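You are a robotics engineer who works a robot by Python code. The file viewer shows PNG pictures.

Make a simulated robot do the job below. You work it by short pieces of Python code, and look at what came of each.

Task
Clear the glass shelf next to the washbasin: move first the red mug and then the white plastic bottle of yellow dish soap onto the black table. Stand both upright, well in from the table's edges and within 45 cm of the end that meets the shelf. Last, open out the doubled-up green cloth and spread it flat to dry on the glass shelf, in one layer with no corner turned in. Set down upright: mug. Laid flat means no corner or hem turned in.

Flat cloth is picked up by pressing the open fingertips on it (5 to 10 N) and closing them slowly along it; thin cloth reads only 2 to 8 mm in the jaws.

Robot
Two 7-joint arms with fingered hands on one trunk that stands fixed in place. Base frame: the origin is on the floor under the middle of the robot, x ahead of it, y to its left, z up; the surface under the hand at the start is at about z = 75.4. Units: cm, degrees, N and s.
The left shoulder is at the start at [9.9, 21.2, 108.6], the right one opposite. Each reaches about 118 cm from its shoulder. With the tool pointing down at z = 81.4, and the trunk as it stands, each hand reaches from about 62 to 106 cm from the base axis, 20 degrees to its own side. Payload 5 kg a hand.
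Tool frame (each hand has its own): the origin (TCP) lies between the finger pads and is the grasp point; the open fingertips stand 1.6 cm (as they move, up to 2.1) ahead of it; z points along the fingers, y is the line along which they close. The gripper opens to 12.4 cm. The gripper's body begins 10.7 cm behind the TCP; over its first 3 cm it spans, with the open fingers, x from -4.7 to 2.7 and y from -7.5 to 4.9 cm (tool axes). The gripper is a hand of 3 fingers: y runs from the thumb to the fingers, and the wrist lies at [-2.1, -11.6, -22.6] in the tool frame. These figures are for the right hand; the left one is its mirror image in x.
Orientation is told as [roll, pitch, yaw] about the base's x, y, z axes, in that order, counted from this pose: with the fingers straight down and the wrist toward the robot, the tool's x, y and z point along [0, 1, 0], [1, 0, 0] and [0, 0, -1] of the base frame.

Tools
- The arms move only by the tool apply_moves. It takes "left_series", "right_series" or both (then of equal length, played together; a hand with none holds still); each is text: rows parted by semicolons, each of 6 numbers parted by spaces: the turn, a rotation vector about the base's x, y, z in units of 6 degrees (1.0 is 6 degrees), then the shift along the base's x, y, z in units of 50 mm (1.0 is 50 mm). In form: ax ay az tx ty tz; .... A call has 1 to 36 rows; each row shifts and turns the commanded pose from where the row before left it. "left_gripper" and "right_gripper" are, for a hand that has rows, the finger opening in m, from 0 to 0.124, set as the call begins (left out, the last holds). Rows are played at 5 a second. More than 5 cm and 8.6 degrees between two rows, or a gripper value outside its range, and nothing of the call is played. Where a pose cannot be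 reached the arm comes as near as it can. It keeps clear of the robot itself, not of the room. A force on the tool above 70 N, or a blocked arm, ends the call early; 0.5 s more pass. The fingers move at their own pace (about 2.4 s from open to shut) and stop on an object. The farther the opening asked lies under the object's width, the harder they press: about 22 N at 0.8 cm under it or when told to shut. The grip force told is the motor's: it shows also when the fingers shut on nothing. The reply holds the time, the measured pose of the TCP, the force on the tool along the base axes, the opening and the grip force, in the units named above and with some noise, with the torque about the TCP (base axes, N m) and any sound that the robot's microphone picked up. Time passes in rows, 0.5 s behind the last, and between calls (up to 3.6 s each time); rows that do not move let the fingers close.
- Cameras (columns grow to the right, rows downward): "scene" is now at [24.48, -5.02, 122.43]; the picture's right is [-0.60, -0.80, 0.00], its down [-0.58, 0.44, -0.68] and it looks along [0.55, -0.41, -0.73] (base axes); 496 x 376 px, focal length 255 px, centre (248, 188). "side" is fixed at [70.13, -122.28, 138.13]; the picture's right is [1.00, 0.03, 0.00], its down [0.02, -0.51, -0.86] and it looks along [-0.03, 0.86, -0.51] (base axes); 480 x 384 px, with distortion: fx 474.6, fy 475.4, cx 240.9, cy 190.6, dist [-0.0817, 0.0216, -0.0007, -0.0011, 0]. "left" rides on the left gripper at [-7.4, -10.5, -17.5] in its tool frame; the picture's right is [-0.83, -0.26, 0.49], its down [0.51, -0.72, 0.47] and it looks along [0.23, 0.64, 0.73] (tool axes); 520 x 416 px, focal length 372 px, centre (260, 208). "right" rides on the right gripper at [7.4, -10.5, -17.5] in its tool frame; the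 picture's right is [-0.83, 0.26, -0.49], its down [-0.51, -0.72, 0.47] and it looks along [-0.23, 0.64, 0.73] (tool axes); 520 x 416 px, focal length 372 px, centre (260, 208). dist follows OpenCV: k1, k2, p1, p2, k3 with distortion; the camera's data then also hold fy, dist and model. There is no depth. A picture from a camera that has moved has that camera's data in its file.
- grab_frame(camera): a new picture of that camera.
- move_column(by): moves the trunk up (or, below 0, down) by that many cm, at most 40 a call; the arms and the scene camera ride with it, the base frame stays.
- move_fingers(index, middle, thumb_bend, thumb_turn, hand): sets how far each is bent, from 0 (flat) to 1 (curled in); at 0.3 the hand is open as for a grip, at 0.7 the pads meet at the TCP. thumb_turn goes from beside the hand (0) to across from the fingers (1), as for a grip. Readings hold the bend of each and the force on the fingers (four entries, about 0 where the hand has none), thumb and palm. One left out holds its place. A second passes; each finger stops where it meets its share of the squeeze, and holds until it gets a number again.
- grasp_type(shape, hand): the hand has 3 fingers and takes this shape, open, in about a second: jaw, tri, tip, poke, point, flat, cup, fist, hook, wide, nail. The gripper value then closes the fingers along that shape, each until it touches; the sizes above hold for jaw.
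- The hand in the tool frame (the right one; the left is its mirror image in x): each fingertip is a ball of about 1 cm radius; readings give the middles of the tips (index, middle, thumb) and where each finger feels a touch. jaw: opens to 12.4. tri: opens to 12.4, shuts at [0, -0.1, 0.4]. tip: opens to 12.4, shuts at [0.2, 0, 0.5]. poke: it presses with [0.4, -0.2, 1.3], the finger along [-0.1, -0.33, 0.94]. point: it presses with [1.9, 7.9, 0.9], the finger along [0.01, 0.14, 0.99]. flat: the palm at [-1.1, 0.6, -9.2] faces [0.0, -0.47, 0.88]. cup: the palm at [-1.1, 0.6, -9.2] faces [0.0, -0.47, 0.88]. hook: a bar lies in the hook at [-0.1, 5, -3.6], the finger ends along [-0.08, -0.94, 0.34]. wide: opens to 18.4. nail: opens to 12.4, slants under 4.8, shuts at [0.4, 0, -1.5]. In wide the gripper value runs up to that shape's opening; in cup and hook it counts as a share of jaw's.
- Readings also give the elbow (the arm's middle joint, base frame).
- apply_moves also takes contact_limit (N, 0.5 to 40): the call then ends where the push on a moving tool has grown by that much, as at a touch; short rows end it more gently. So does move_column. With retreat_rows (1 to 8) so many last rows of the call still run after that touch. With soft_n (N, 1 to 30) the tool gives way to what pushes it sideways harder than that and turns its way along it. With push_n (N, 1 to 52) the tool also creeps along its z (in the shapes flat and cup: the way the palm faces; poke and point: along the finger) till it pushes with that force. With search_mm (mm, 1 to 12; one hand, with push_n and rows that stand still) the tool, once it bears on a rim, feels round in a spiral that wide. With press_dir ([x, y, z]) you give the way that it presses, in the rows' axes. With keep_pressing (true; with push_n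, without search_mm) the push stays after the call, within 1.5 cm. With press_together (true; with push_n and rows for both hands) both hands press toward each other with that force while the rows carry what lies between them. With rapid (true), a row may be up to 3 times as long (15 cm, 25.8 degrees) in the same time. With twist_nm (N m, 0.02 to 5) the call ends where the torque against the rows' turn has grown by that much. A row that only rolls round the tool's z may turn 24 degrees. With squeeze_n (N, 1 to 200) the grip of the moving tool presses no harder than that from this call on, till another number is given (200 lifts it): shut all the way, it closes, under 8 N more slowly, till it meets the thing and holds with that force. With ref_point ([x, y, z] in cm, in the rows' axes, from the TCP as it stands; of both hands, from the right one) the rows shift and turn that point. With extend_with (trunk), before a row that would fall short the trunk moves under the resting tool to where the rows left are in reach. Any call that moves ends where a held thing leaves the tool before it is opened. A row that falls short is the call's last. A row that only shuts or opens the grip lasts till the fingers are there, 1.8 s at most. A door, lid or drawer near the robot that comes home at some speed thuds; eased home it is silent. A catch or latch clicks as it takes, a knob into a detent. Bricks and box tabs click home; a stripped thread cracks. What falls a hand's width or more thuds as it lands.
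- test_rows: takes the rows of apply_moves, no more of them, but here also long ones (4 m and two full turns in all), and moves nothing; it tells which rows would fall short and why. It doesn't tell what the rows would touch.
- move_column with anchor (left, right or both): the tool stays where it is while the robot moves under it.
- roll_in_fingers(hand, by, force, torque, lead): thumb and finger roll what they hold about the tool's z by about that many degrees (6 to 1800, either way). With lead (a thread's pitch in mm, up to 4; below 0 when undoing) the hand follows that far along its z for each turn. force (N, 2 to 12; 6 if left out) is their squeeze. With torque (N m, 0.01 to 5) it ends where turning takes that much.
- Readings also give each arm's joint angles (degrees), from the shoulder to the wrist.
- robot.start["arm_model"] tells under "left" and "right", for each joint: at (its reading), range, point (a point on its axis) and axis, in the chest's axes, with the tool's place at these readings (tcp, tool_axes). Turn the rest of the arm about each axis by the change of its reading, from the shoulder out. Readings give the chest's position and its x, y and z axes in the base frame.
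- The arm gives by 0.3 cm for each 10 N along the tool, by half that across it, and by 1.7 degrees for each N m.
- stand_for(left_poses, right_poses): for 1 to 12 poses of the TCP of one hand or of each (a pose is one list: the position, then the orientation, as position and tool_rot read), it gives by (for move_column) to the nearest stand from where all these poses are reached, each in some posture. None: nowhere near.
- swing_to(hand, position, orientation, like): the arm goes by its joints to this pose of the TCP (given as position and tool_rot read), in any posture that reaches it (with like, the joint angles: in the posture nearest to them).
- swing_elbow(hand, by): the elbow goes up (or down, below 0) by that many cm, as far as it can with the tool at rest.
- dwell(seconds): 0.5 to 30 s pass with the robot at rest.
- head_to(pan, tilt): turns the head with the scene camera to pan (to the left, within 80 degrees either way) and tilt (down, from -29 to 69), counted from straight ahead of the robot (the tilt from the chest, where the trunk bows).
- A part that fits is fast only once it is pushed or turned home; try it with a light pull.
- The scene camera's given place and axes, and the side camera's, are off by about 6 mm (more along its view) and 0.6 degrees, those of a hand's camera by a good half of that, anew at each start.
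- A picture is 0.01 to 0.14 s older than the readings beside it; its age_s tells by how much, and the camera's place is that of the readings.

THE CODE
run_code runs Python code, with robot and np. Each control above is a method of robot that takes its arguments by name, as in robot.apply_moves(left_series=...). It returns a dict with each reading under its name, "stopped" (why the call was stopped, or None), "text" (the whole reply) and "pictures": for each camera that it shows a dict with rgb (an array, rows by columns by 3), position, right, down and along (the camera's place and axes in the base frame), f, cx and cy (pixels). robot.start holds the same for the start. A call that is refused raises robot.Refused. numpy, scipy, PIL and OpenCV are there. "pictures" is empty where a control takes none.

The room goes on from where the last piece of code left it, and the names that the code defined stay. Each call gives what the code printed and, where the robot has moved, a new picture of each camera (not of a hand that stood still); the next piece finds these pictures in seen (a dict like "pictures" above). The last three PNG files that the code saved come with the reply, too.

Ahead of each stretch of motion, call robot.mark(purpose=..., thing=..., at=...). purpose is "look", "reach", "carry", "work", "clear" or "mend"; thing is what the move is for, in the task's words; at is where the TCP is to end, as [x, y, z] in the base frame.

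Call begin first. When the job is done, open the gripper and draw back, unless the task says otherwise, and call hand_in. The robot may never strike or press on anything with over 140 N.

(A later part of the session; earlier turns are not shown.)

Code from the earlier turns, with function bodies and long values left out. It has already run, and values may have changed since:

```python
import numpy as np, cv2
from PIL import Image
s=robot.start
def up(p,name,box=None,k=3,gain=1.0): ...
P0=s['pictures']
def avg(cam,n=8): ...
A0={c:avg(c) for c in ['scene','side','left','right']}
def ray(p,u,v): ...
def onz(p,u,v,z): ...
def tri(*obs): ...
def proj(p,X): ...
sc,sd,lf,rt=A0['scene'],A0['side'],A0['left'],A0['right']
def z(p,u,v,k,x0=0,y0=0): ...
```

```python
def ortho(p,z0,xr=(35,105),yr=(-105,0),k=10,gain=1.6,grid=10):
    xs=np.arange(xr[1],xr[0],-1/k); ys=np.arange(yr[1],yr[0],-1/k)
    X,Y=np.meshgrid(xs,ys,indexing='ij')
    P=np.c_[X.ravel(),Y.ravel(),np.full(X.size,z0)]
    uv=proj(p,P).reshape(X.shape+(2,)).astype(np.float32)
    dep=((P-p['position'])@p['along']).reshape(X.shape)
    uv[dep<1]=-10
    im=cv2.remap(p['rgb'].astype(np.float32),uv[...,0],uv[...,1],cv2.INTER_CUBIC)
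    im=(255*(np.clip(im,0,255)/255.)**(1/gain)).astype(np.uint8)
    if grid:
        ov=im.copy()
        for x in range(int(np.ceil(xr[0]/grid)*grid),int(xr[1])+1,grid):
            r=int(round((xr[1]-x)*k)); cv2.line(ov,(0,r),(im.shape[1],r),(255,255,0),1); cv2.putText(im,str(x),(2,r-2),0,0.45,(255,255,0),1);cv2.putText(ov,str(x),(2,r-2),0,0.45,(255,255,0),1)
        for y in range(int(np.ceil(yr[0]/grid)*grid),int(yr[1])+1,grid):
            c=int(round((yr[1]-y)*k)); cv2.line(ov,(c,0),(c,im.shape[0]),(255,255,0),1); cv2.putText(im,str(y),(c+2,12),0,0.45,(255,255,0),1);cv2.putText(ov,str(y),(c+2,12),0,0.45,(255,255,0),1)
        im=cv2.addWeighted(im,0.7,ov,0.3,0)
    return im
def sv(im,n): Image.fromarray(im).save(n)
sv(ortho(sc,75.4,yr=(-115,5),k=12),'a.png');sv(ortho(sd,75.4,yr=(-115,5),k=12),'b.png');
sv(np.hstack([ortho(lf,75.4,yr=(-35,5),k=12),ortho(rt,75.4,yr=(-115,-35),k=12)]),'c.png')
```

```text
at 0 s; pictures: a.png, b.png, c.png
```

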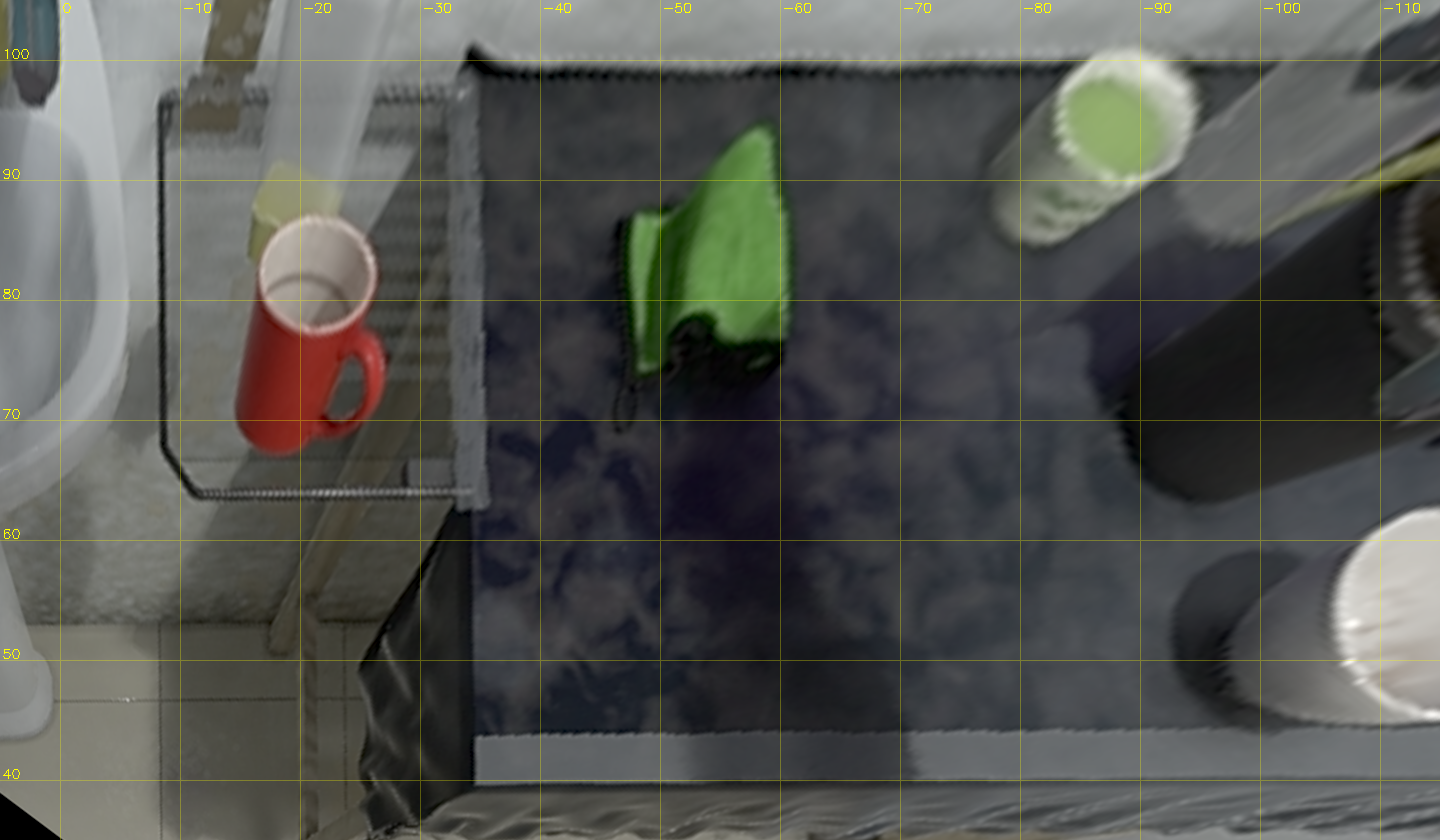

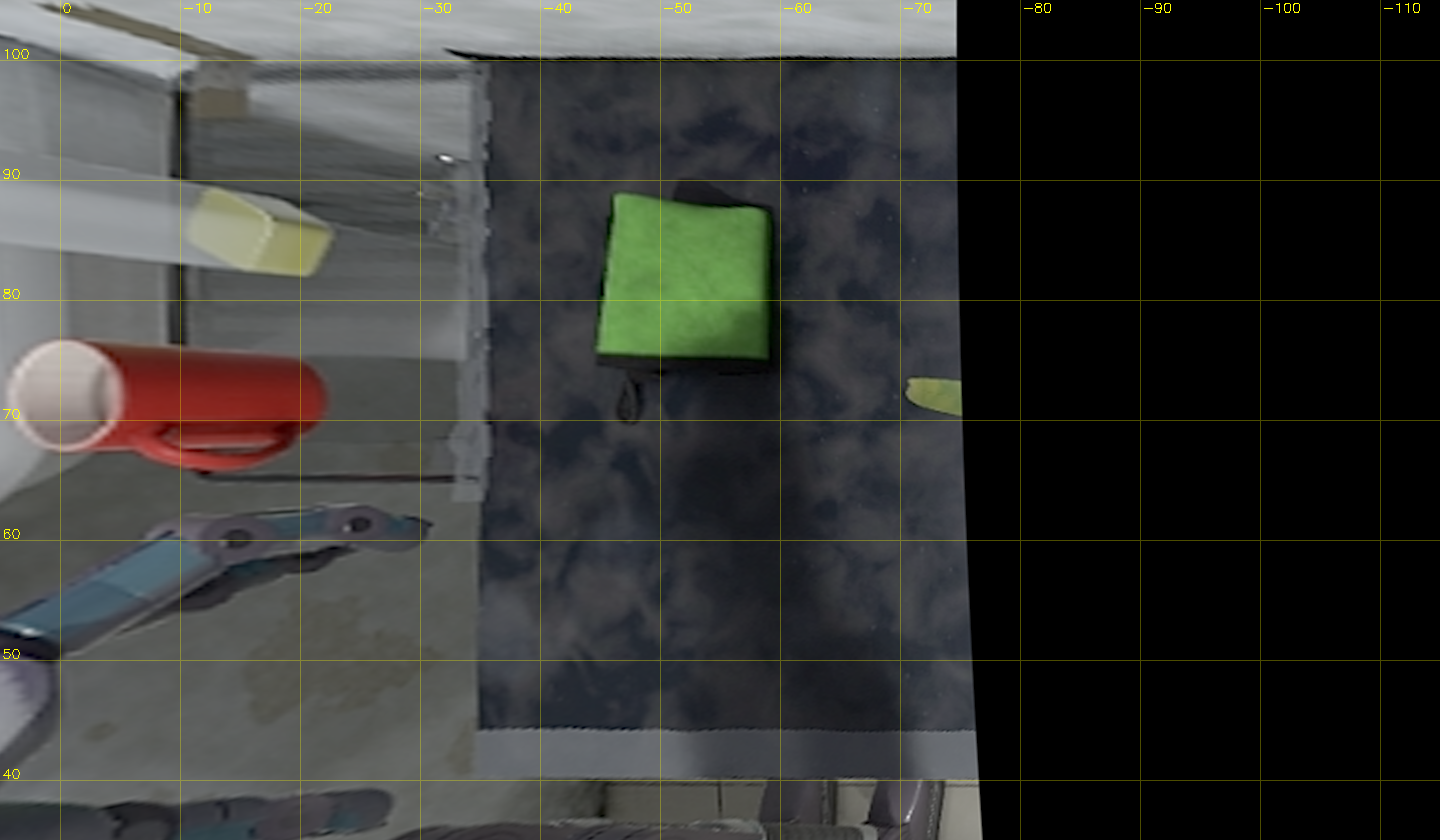

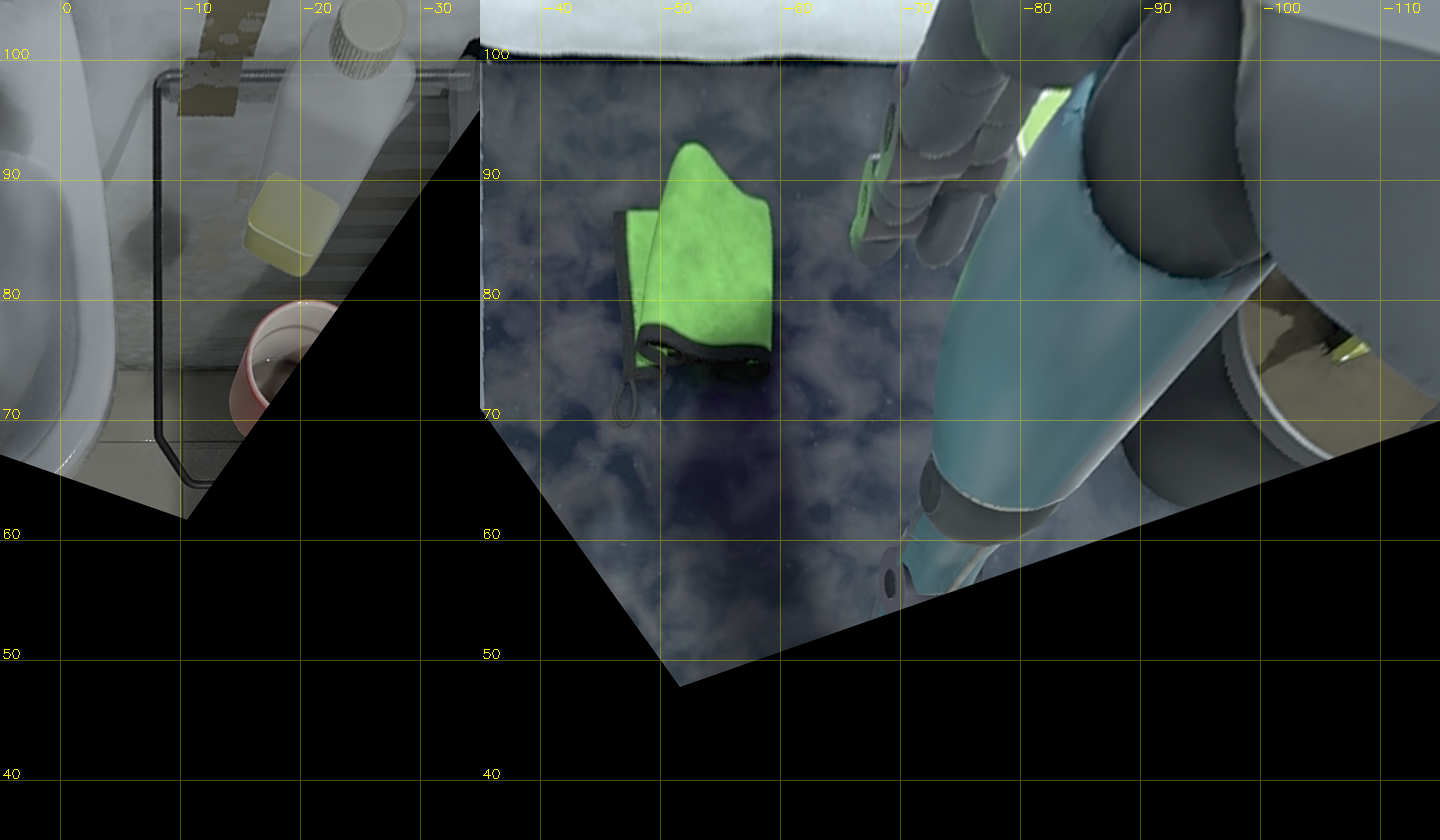

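```python
from scipy.optimize import least_squares
from scipy.spatial.transform import Rotation as Rot
k=6;xr=(44,99);yr=(-80,-36)
def g(p):
    im=ortho(p,75.4,xr,yr,k,1.6,0).astype(np.float32).mean(2)
    return cv2.GaussianBlur(im,(0,0),2)-cv2.GaussianBlur(im,(0,0),12)
G={n:g(p) for n,p in A0.items() if n!='left'}
def w(r,c): return np.array([xr[1]-r/k,yr[1]-c/k,75.4])
def match(a,b,x,y,h=24,s=14):
    r=int((xr[1]-x)*k);c=int((yr[1]-y)*k)
    if r-h-s<0 or c-h-s<0: s=min(r-h,c-h,s)
    T=G[a][r-h:r+h+1,c-h:c+h+1];S=G[b][r-h-s:r+h+s+1,c-h-s:c+h+s+1]
    m=cv2.matchTemplate(S,T,cv2.TM_CCOEFF_NORMED);i,j=np.unravel_index(m.argmax(),m.shape)
    di=dj=0
    if 0<i<m.shape[0]-1: di=0.5*(m[i-1,j]-m[i+1,j])/(m[i-1,j]-2*m[i,j]+m[i+1,j])
    if 0<j<m.shape[1]-1: dj=0.5*(m[i,j-1]-m[i,j+1])/(m[i,j-1]-2*m[i,j]+m[i,j+1])
    return w(r,c),w(r+i+di-s,c+j+dj-s),m.max()
planar=[]
for a,b in [('right','side'),('right','scene'),('side','scene')]:
    for x in (51,57,63,69,76,84,92):
        for y in (-42,-48,-55,-62,-68):
            if 66<x<93 and -64<y<-43: continue
            try: p,q,m=match(a,b,x,y)
            except Exception as e: continue
            if m>0.75 and np.linalg.norm(p-q)<1.8:
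                planar.append({a:proj(A0[a],p)[0],b:proj(A0[b],q)[0]}); print(a,b,x,y,(q-p).round(2)[:2],round(m,2))
```

```text
right side 57 -55 [ 0.27 -0.43] 0.95
right side 57 -62 [ 0.04 -0.61] 0.84
right side 63 -48 [ 0.27 -0.59] 0.89
right side 63 -55 [ 0.27 -0.42] 0.97
right side 63 -62 [ 0.28 -0.54] 0.98
right side 63 -68 [ 0.31 -0.42] 0.81
right side 92 -42 [ 0.39 -0.59] 0.85
right scene 57 -55 [-0.3   0.01] 0.96
right scene 57 -62 [-0.16 -0.06] 0.82
right scene 63 -48 [-0.43 -0.03] 0.86
right scene 63 -55 [-0.35  0.15] 0.94
right scene 63 -62 [-0.18  0.04] 0.96
right scene 63 -68 [-0.17 -0.  ] 0.85
right scene 69 -68 [-0.15  0.29] 0.97
right scene 76 -42 [-0.63  0.2 ] 0.98
right scene 76 -68 [-0.19  0.44] 0.98
right scene 84 -42 [-0.84  0.23] 0.94
right scene 92 -42 [-0.87  0.62] 0.95
side scene 51 -42 [-0.64  0.29] 0.99
side scene 51 -48 [-0.54  0.35] 0.98
side scene 51 -55 [-0.47  0.3 ] 0.96
side scene 51 -62 [-0.16  0.3 ] 0.93
side scene 51 -68 [-0.22  0.47] 0.95
side scene 57 -42 [-0.66  0.4 ] 0.99
side scene 57 -48 [-0.58  0.39] 0.99
side scene 57 -55 [-0.59  0.46] 0.97
side scene 57 -62 [-0.32  0.51] 0.96
side scene 57 -68 [-0.33  0.51] 0.97
side scene 63 -42 [-0.75  0.53] 0.98
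side scene 63 -48 [-0.7   0.58] 0.97
side scene 63 -55 [-0.64  0.57] 0.94
side scene 63 -62 [-0.46  0.57] 0.95
side scene 63 -68 [-0.44  0.58] 0.98
side scene 69 -42 [-0.84  0.67] 0.99
side scene 84 -68 [-0.79  1.02] 0.9
side scene 92 -68 [-1.06  1.22] 0.94
at 0 s; pictures: none, as the robot has not moved
```

```python
def U(u,v,k,x0=0,y0=0): return np.array([(u+0.5)/k-0.5+x0,(v+0.5)/k-0.5+y0])
S_=lambda u,v:U(u,v,8,100,85); D_=lambda u,v:U(u,v,8,215,110); L_=lambda u,v:U(u,v,4,320,30)
free=[{'scene':S_(348,120),'side':D_(840,195),'left':L_(415,143)},
 {'scene':S_(585,585),'side':D_(378,418)},
 {'scene':S_(105,260),'side':D_(1268,408),'left':L_(38,252)},
 {'scene':S_(222,220),'side':D_(1293,448),'left':L_(160,170)},
 {'scene':S_(668,240),'side':D_(1378,942),'left':L_(660,25),'right':np.array([121.5,16.5])},
 {'scene':S_(152,530),'side':D_(1068,572),'left':L_(106,528)},
 {'scene':S_(278,485),'side':D_(1090,645),'left':L_(227,455)},
 {'scene':S_(395,1003),'left':U(1112,870,2.5)},
 {'scene':S_(540,1050),'left':U(1258,942,2.5)},
 {'scene':U(600,760,14,225,90),'side':U(195,235,10,240,245),'right':U(250,810,8,70,90)},
]
names=['scene','side','left','right']
sig={'scene':(0.5,0.45),'side':(0.5,0.45),'left':(0.25,0.25),'right':(0.25,0.25)}
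def corr(p,d):
    B=np.c_[p['right'],p['down'],p['along']]
    q=dict(p);q['position']=np.array(p['position'])+B@d[:3]
    B2=B@Rot.from_rotvec(np.radians(d[3:6])).as_matrix()
    q['right'],q['down'],q['along']=B2.T
    return q
X0=[tri(*[(A0[n],*uv) for n,uv in f.items()])[0] for f in free]
Y0=[onz(A0[list(f)[0]],*f[list(f)[0]],75.4)[:2] for f in planar]
def res(v):
    C={n:corr(A0[n],v[6*i:6*i+6]) for i,n in enumerate(names)};r=[]
    for i,n in enumerate(names): r+=list(v[6*i:6*i+3]/sig[n][0])+list(v[6*i+3:6*i+6]/sig[n][1])
    zt=v[24];r.append((zt-75.4)/0.1)
    X=v[25:25+3*len(free)].reshape(-1,3);Y=v[25+3*len(free):].reshape(-1,2)
    for f,x in zip(free,X):
        for n,uv in f.items(): r+=list((proj(C[n],x)[0]-uv)/0.5)
    for f,y in zip(planar,Y):
        for n,uv in f.items(): r+=list((proj(C[n],[*y,zt])[0]-uv)/0.4)
    return np.array(r)
sol=least_squares(res,np.r_[np.zeros(24),75.4,np.ravel(X0),np.ravel(Y0)],loss='soft_l1')
v=sol.x;DC={n:v[6*i:6*i+6] for i,n in enumerate(names)}
print({n:d.round(2) for n,d in DC.items()},v[24],np.sqrt(np.mean(sol.fun**2)))
print(v[25:25+3*len(free)].reshape(-1,3).round(2))
C0={n:corr(A0[n],DC[n]) for n in names}
B0=np.array([[0,1,0],[1,0,0],[0,0,-1.]]).T
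def RT(rpy): return Rot.from_euler('xyz',rpy,degrees=True).as_matrix()@B0
def tips(r,h): return np.array(r[h+'_position'])+np.array(r[h+'_fingertips'])@RT(r[h+'_tool_rot']).T
def show(p,name,box=None,k=4,gain=1.5,pts=(),lines=(),balls=()):
    im=p['rgb'];box=box or (0,0,im.shape[1],im.shape[0])
    im=im[box[1]:box[3],box[0]:box[2]]
    im=(255*(np.clip(im,0,255)/255.)**(1/gain)).astype(np.uint8)
    im=cv2.resize(im,None,fx=k,fy=k,interpolation=cv2.INTER_CUBIC)
    T=lambda X:((proj(p,X)-box[:2]+0.5)*k-0.5)
    for X in pts: cv2.circle(im,tuple(T(X)[0].round().astype(int).tolist()),3,(255,0,255),-1)
    for L in lines: cv2.polylines(im,[T(L).round().astype(np.int32)],False,(0,255,255),1)
    for X in balls:
        d=(np.array(X)-p['position'])@p['along']
        if d>1: cv2.circle(im,tuple(T(X)[0].round().astype(int).tolist()),int(k*p['f']/d),(255,255,0),1)
    if name: sv(im,name)
    return im
def circ(c,r,n=48): t=np.linspace(0,2*np.pi,n);return np.c_[c[0]+r*np.cos(t),c[1]+r*np.sin(t),np.full(n,c[2])]
tp=list(tips(s,'left'))+list(tips(s,'right'))
mc=v[28:31]
L=[circ(mc,3.9),circ([mc[0],mc[1],75.2],3.8)]
show(C0['side'],'a.png',(100,40,400,250),5,balls=tp,lines=L)
show(C0['scene'],'b.png',(30,30,420,230),4,balls=tp,lines=L)
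show(C0['left'],'c.png',None,2.5,balls=tp,lines=L)
```

```text
{'scene': array([-0.48, -0.03, -0.26,  0.25,  0.08,  0.42]), 'side': array([-0.01,  0.31,  0.32,  0.33, -0.13, -0.29]), 'left': array([ 0.07, -0.01, -0.04,  0.01,  0.19,  0.13]), 'right': array([ 0.11, -0.04, -0.07,  0.17,  0.01, -0.34])} 75.38871528534993 0.4553670049062818
[[ 84.89 -18.89  93.03]
 [ 71.44 -18.01  84.8 ]
 [100.2  -12.72  83.37]
 [ 99.81 -17.13  83.81]
 [ 99.99 -33.57  76.95]
 [ 95.02  -9.98  75.63]
 [ 95.04 -14.7   75.55]
 [ 68.46  -8.3   75.76]
 [ 64.58 -11.28  75.34]
 [ 71.21 -47.13  75.54]]
at 0 s; pictures: a.png, b.png, c.png
```

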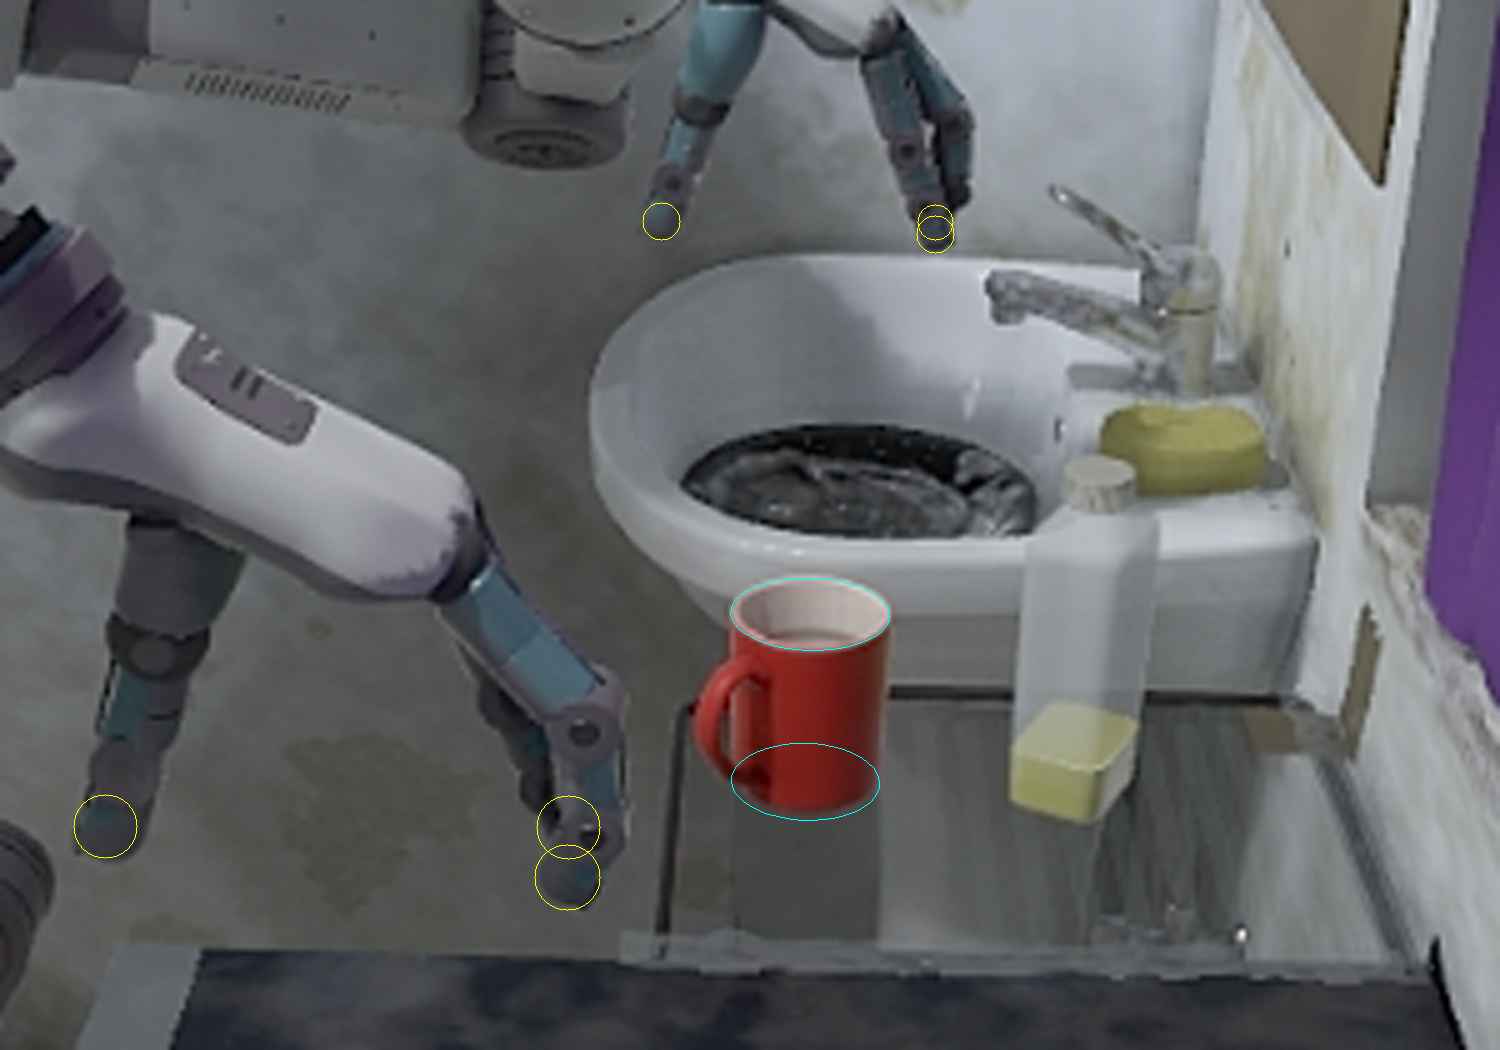

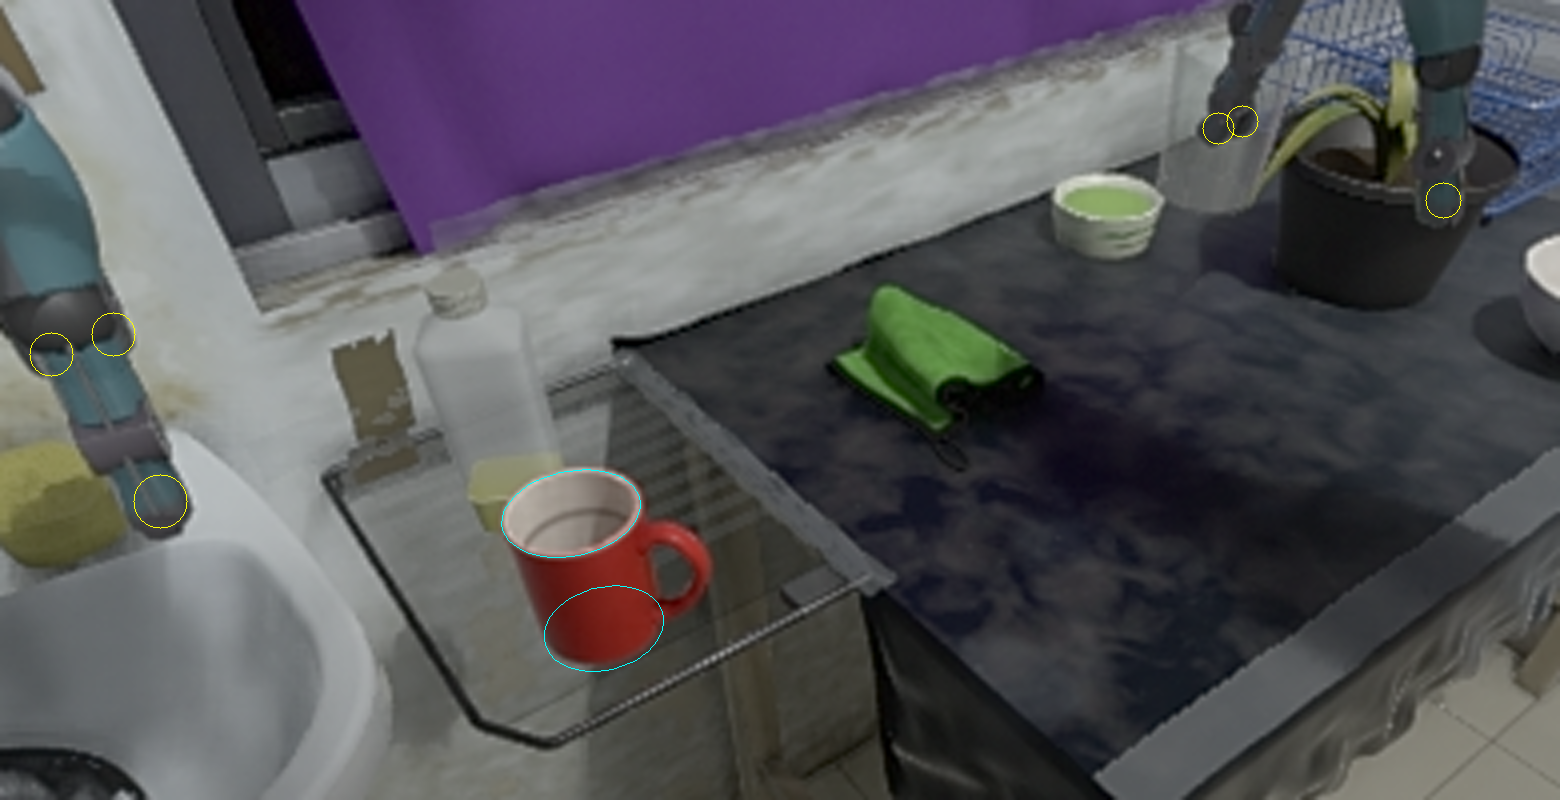

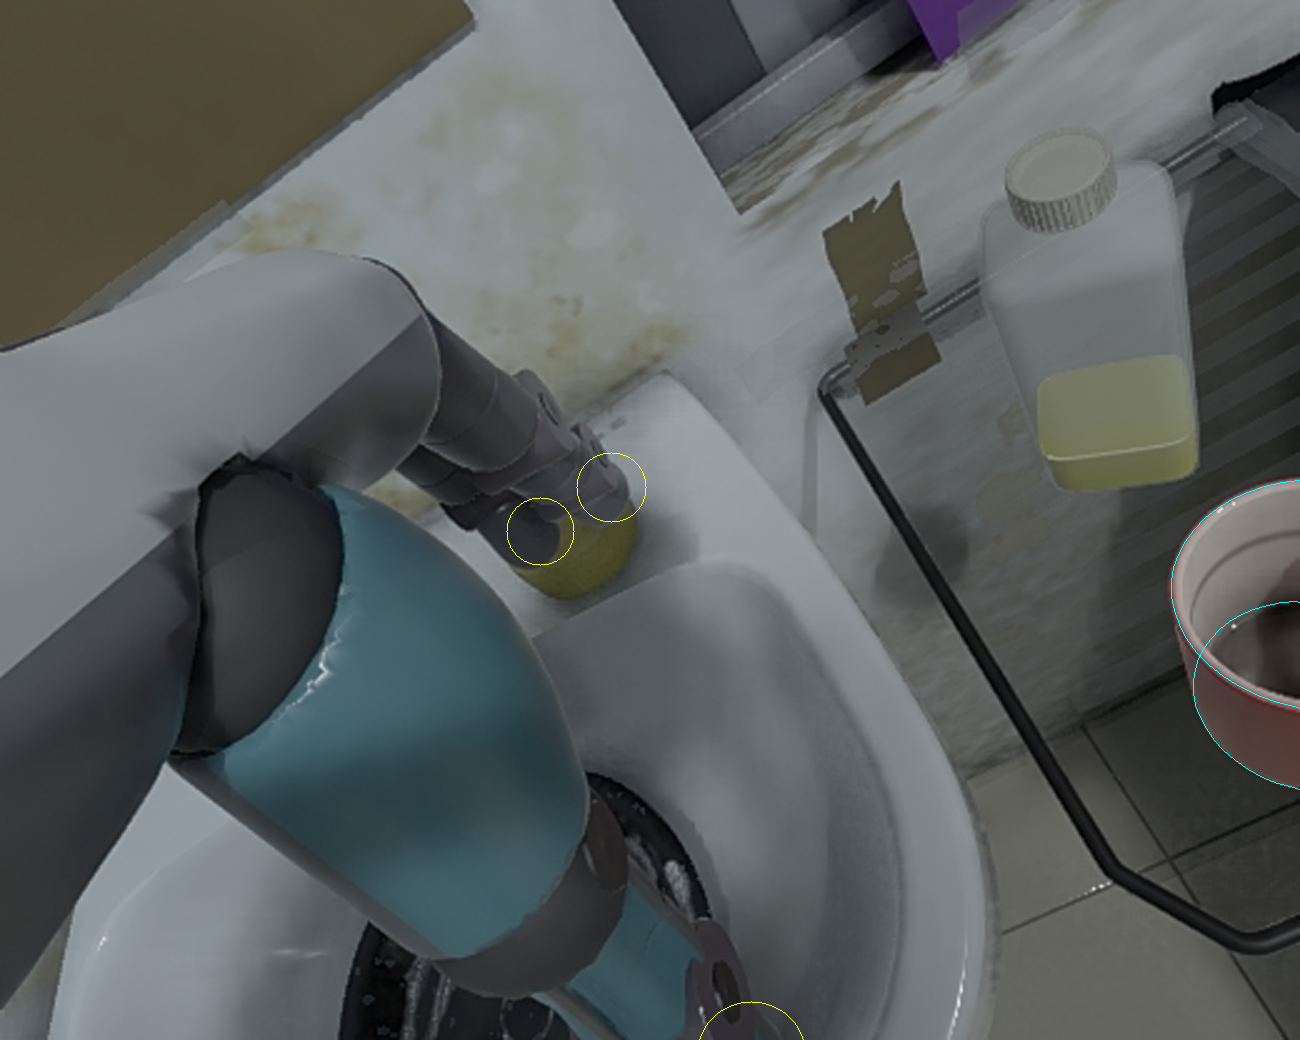

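```python
sc,sd,lf,rt=[C0[n] for n in names]
h=tri((sc,*S_(858,690)),(sd,*D_(200,595)));print('handle',h,np.degrees(np.arctan2(h[0][1]+18,h[0][0]-71.44)))
print('leaf',tri((sc,*U(1035,228,3)),(sd,*U(800,1082,3))),tri((sc,*U(1075,170,3)),(sd,*U(800,1082,3))))
for uv in [(700,718),(825,758),(892,685)]: print('side base',onz(sd,*D_(*uv),75.6).round(1))
for uv in [(415,665),(637,638)]: print('left base',onz(lf,*L_(*uv),75.6).round(1))
def rect(c,a,b,yaw,z):
    u=np.array([np.cos(np.radians(yaw)),np.sin(np.radians(yaw)),0]);w_=np.array([-u[1],u[0],0])
    c=np.array([c[0],c[1],z]);return np.array([c+i*a/2*u+j*b/2*w_ for i,j in [(1,1),(1,-1),(-1,-1),(-1,1),(1,1)]])
L=[rect((84.9,-18.8),6.8,5.0,61,zz) for zz in (75.6,78.3,88.5)]
sv(np.hstack([show(sd,None,(285,120,345,215),10,lines=L),show(lf,None,(375,30,500,220),5,lines=L),show(sc,None,(120,85,190,180),10,lines=L)]),'a.png')

from scipy.interpolate import PchipInterpolator, CubicSpline
from scipy.ndimage import gaussian_filter1d
last=s
def pose(h,r=None):
    r=r or last; return np.array(r[h+'_position'],float),Rot.from_euler('xyz',r[h+'_tool_rot'],degrees=True)
def toR(o): return o if isinstance(o,Rot) else Rot.from_euler('xyz',o,degrees=True)
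def path(h,wps,v=3.8,w=6.5,n=None,rnd=2.5,start=None,ease=3):
    """smooth path through waypoints (corners rounded); returns list of poses"""
    p0,R0=start or pose(h)
    Ps=[p0];Rs=[R0]
    for p,o in wps: Ps.append(np.array(p,float));Rs.append(Rs[-1] if o is None else toR(o))
    Ps=np.array(Ps);rv=np.array([(R*R0.inv()).as_rotvec() for R in Rs])
    seg=[max(np.linalg.norm(Ps[i+1]-Ps[i]),np.degrees((Rs[i+1]*Rs[i].inv()).magnitude())*v/w,1e-3) for i in range(len(Ps)-1)]
    S=np.r_[0,np.cumsum(seg)];ds=0.05;m=max(int(S[-1]/ds),4);t=np.linspace(0,S[-1],m)
    Q=np.array([np.interp(t,S,c) for c in np.c_[Ps,rv].T]).T
    if len(Ps)>2 and rnd:
        pad=min(m-1,int(4*rnd/ds));E=np.vstack([2*Q[0]-Q[pad:0:-1],Q,2*Q[-1]-Q[-2:-pad-2:-1]])
        Q=gaussian_filter1d(E,rnd/ds,axis=0,mode='nearest')[pad:pad+m];Q[0]=np.r_[Ps[0],rv[0]];Q[-1]=np.r_[Ps[-1],rv[-1]]
    n=n or int(np.ceil(S[-1]/v))+ease
    i=np.arange(n)+0.5;vel=np.minimum(1,np.minimum(i,n-i)/max(ease,1e-6));u=np.cumsum(vel)/vel.sum()*S[-1]
    Q=np.array([np.interp(u,t,c) for c in Q.T]).T
    return [(p0,R0)]+[(q[:3],Rot.from_rotvec(q[3:])*R0) for q in Q]
def rows(ps):
    out=[]
    for (p,R),(q,S) in zip(ps[:-1],ps[1:]):
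        out.append(' '.join('%.4f'%x for x in np.r_[np.degrees((S*R.inv()).as_rotvec())/6,(q-p)/5]))
    return '; '.join(out)
Z='0 0 0 0 0 0'
def rep(r,h='right'):
    global last;last=r
    print('t',r['t'],'stopped',r['stopped'],{k[len(h)+1:]:r[k] for k in r if k.startswith(h) and k[len(h)+1:] in('position','tool_rot','force','torque','grip_width','finger_force','finger forces','elbow','joint angles')})
    for l in r['text'].split('\n'):
        if 'sound' in l.lower() or 'short' in l.lower(): print(l)
    return r
def go(h,wps,grip=None,tail=0,kw={},**a):
    ser=rows(path(h,wps,**a))+('; '+Z)*tail
    d={h+'_series':ser,**kw}
    if grip is not None: d[h+'_gripper']=grip
    return rep(robot.apply_moves(**d),h)
def test(h,wps,**a):
    r=robot.test_rows(**{h+'_series':rows(path(h,wps,**a))});print(r['text'])
test('right',[((70.5,-26,94),(0,0,10)),((71.4,-17.8,81.5),(0,0,10)),((71.4,-18,88),None),((58,-66,88),(0,0,0)),((58,-66,81.5),None)],n=36)
test('right',[((84.9,-18.8,98),(0,0,61)),((84.9,-18.8,86),(0,0,61)),((84.9,-18.8,93),None),((72,-70,93),(0,0,15)),((72,-70,86),None)],n=36)
```

```text
handle (array([ 66.16, -23.46,  81.53]), [0.12, 0.12]) -134.03982543333365
leaf (array([ 72.16, -79.93,  87.17]), [0.12, 0.12]) (array([ 71.97, -84.14,  92.22]), [0.13, 0.13])
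side base [ 81.9 -20.   75.6]
side base [ 85.6 -22.2  75.6]
side base [ 88.2 -17.7  75.6]
left base [ 84.2 -15.3  75.6]
left base [ 81.5 -20.4  75.6]
every row is in reach
right fingertips at the last pose, as now bent (base frame): [[65.2, -65.1, 81.1], [65.3, -67.6, 81.0], [50.9, -66.0, 81.3]]
every row is in reach
right fingertips at the last pose, as now bent (base frame): [[78.6, -67.3, 85.7], [79.4, -69.7, 85.6], [65.0, -71.9, 85.9]]
at 0 s; pictures: scene, side, a.png
```

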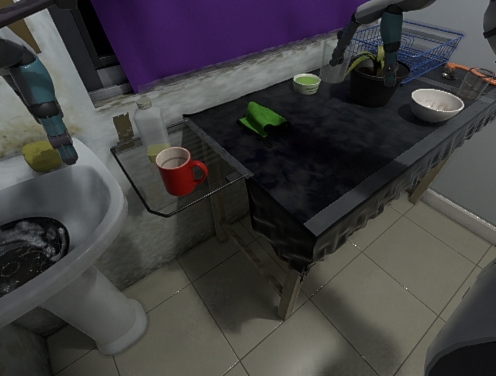

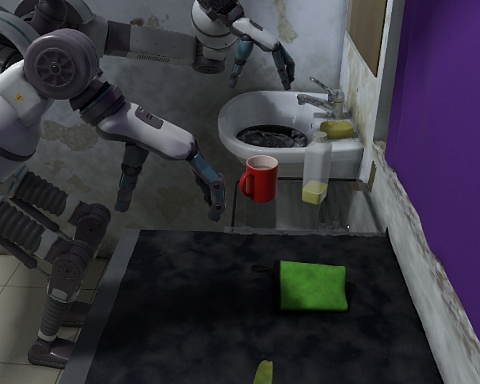

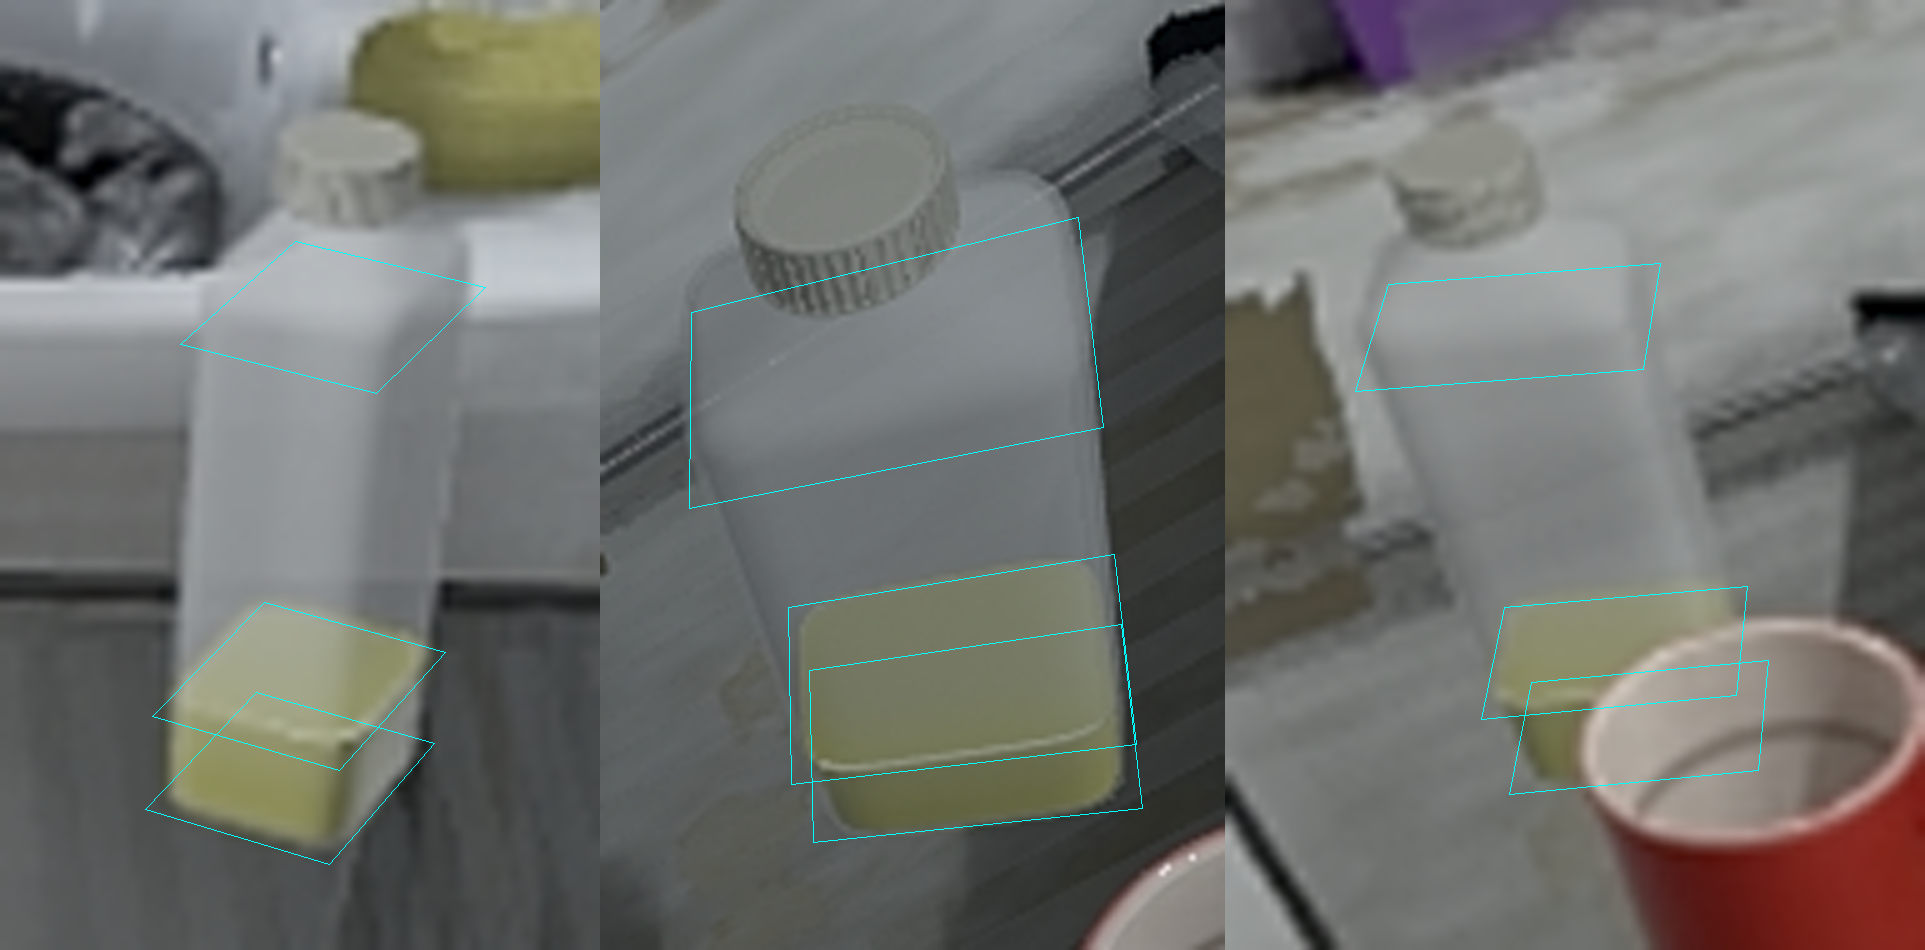

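```python
robot.mark(purpose='reach',thing='red mug',at=[71.3,-17.8,81.6])
r=go('right',[((67.5,-27,90),(0,0,0)),((71.2,-17.8,88.3),(0,0,0))],grip=0.104)
def cams(n=4,which=('scene','side','right','left')):
    return {c:corr(avg(c,n),DC[c]) for c in which}
C=cams()
L=[circ(mc,3.9)];tp=list(tips(r,'right'));print(np.round(tp,1))
show(C['right'],'a.png',None,2.5,balls=tp,lines=L)
show(C['side'],'b.png',(170,60,400,250),5,balls=tp,lines=L)
```

```text
t 3.7 stopped None {'position': [71.11, -17.9, 88.28], 'tool_rot': [0.0, 0.1, 0.1], 'force': [0.5, -0.5, -0.7], 'torque': [0.0, 0.0, 0.03], 'grip_width': 10.42, 'finger_force': 0.0, 'finger forces': [0.0, 0.0, 0.0, 0.1, 0.1, 0.1], 'joint angles': [-13.5, 133.6, 43.8, 123.9, 64.0, -53.5, 85.2], 'elbow': [38.06, -54.19, 128.97]}
[[ 77.4 -17.1  87.7]
 [ 77.4 -19.4  87.8]
 [ 64.8 -17.9  87.9]]
at 4 s; pictures: scene, right, side, a.png, b.png
```

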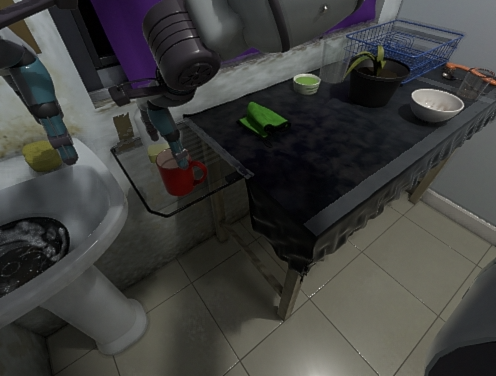

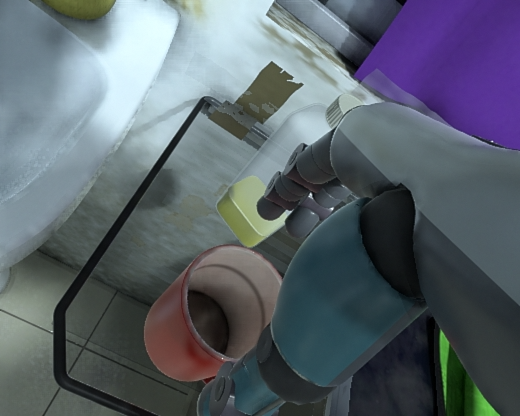

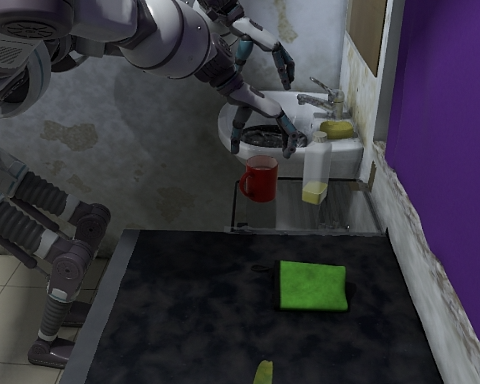

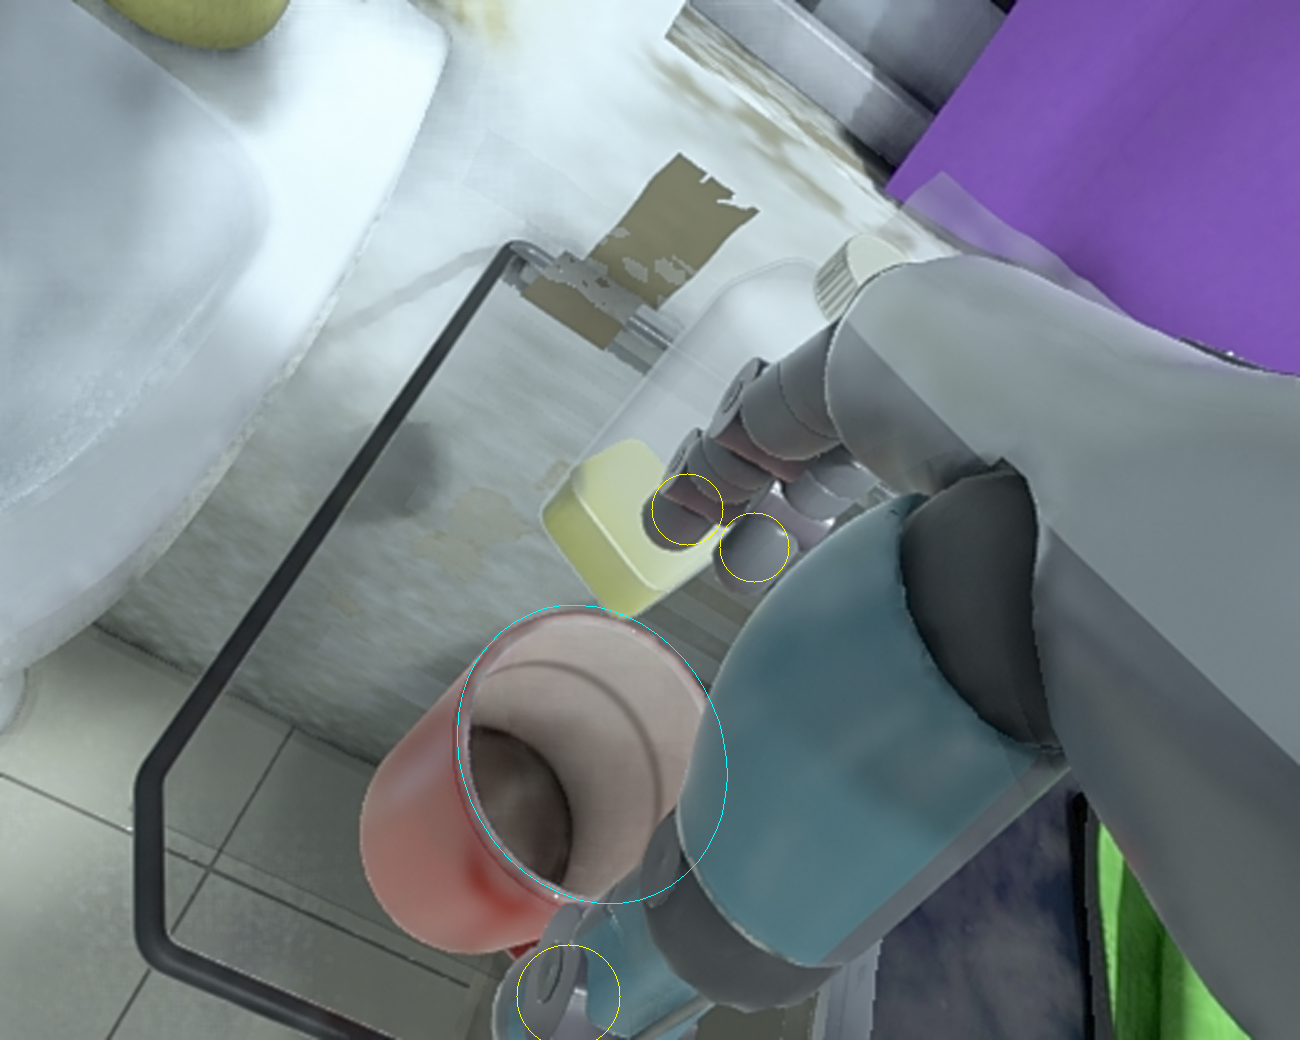

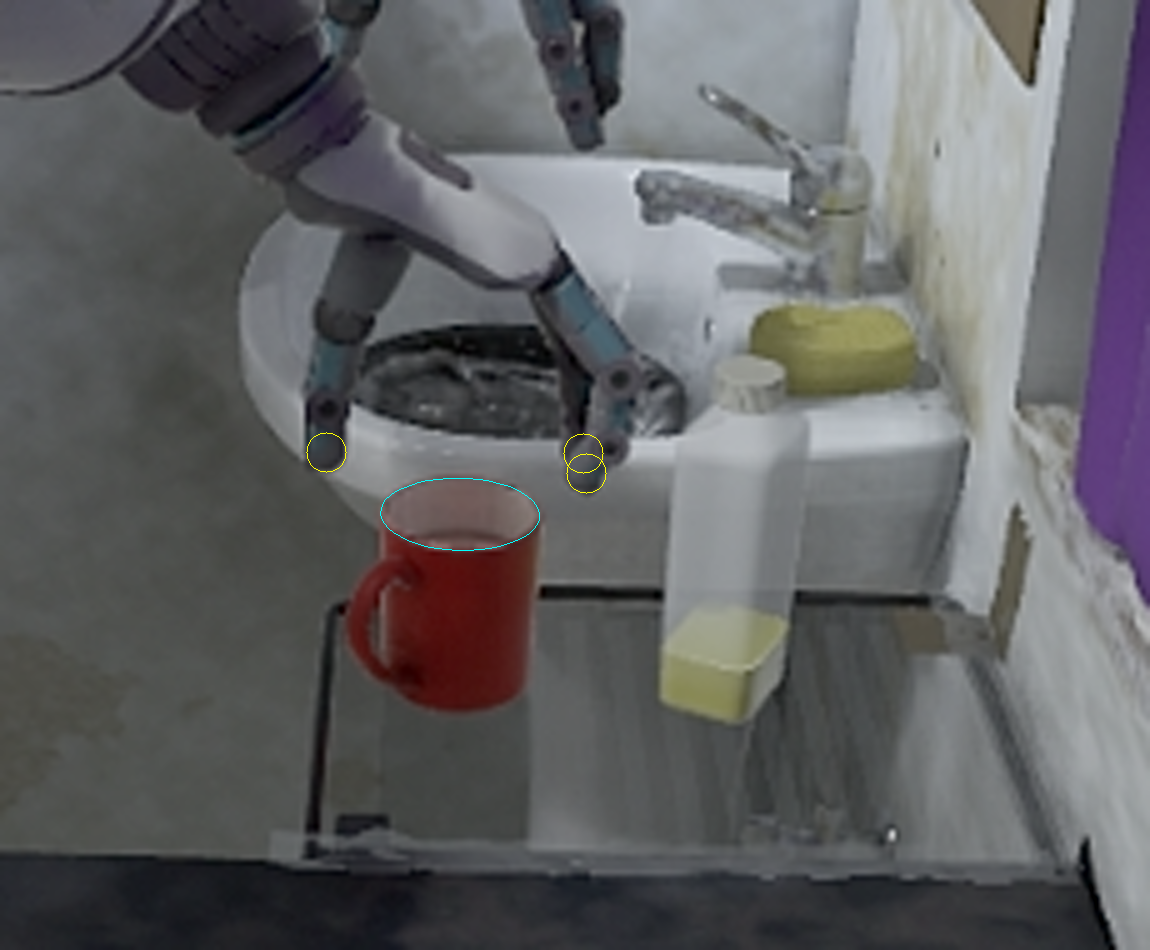

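```python
r=go('right',[((71.35,-17.8,82.0),(0,0,0))],v=2.0,ease=2)
if not r['stopped']:
    r=rep(robot.apply_moves(right_series=Z+';'+Z,right_gripper=0.066))
    print(r['right_fingertips'])
```

```text
t 5.2 stopped None {'position': [71.37, -17.84, 81.97], 'tool_rot': [0.0, 0.1, 0.1], 'force': [-0.3, 0.5, 0.0], 'torque': [0.02, 0.0, 0.01], 'grip_width': 10.42, 'finger_force': 0.0, 'finger forces': [0.1, 0.0, 0.1, 0.1, 0.1, 0.0], 'joint angles': [-19.9, 134.7, 42.5, 123.3, 55.3, -52.0, 91.2], 'elbow': [40.8, -53.54, 126.23]}
t 7.0 stopped None {'position': [71.37, -17.82, 82.0], 'tool_rot': [0.0, 0.1, 0.1], 'force': [1.2, 0.2, -0.1], 'torque': [0.04, 0.0, 0.0], 'grip_width': 7.01, 'finger_force': 13.5, 'finger forces': [9.3, 6.0, 0.0, 0.0, 14.0, 0.0], 'joint angles': [-19.9, 134.7, 42.6, 123.3, 55.3, -52.0, 91.2], 'elbow': [40.8, -53.54, 126.23]}
[[0.78, 4.47, 0.53], [-1.58, 4.6, 0.46], [0.06, -4.56, 0.39]]
at 7 s; pictures: scene, right, side
```

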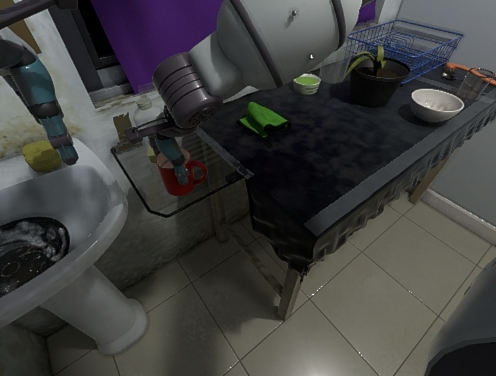

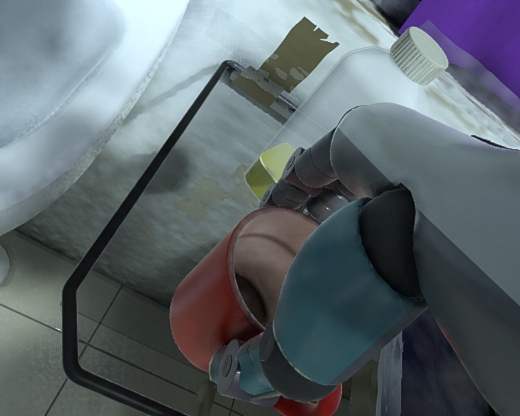

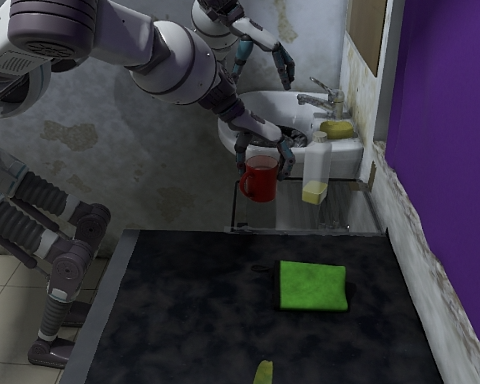

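```python
robot.mark(purpose='carry',thing='red mug',at=[56.5,-68,81.9])
ps=path('right',[((71.0,-18.5,87),(0,0,0)),((61,-42,87.5),None),((56.5,-68,86.5),None),((56.5,-68,82.8),None)],v=3.0,ease=4,rnd=1.8)
print(len(ps))
r=rep(robot.apply_moves(right_series=Z+';'+rows(ps),right_gripper=0.06))
C=cams(6,('scene','side','right'))
show(C['right'],'a.png',None,2.5)
show(C['side'],'b.png',(130,220,400,384),5)
```

```text
26
t 12.5 stopped None {'position': [56.75, -67.85, 82.87], 'tool_rot': [0.1, 0.0, -0.5], 'force': [-0.7, 0.1, -2.6], 'torque': [0.03, -0.03, -0.03], 'grip_width': 6.67, 'finger_force': 18.3, 'finger forces': [9.2, 8.6, 0.1, 0.0, 17.4, 0.1], 'joint angles': [7.0, 64.5, 46.3, 107.6, 72.9, -72.6, -0.9], 'elbow': [3.16, -65.56, 91.54]}
at 12 s; pictures: scene, right, side, a.png, b.png
```

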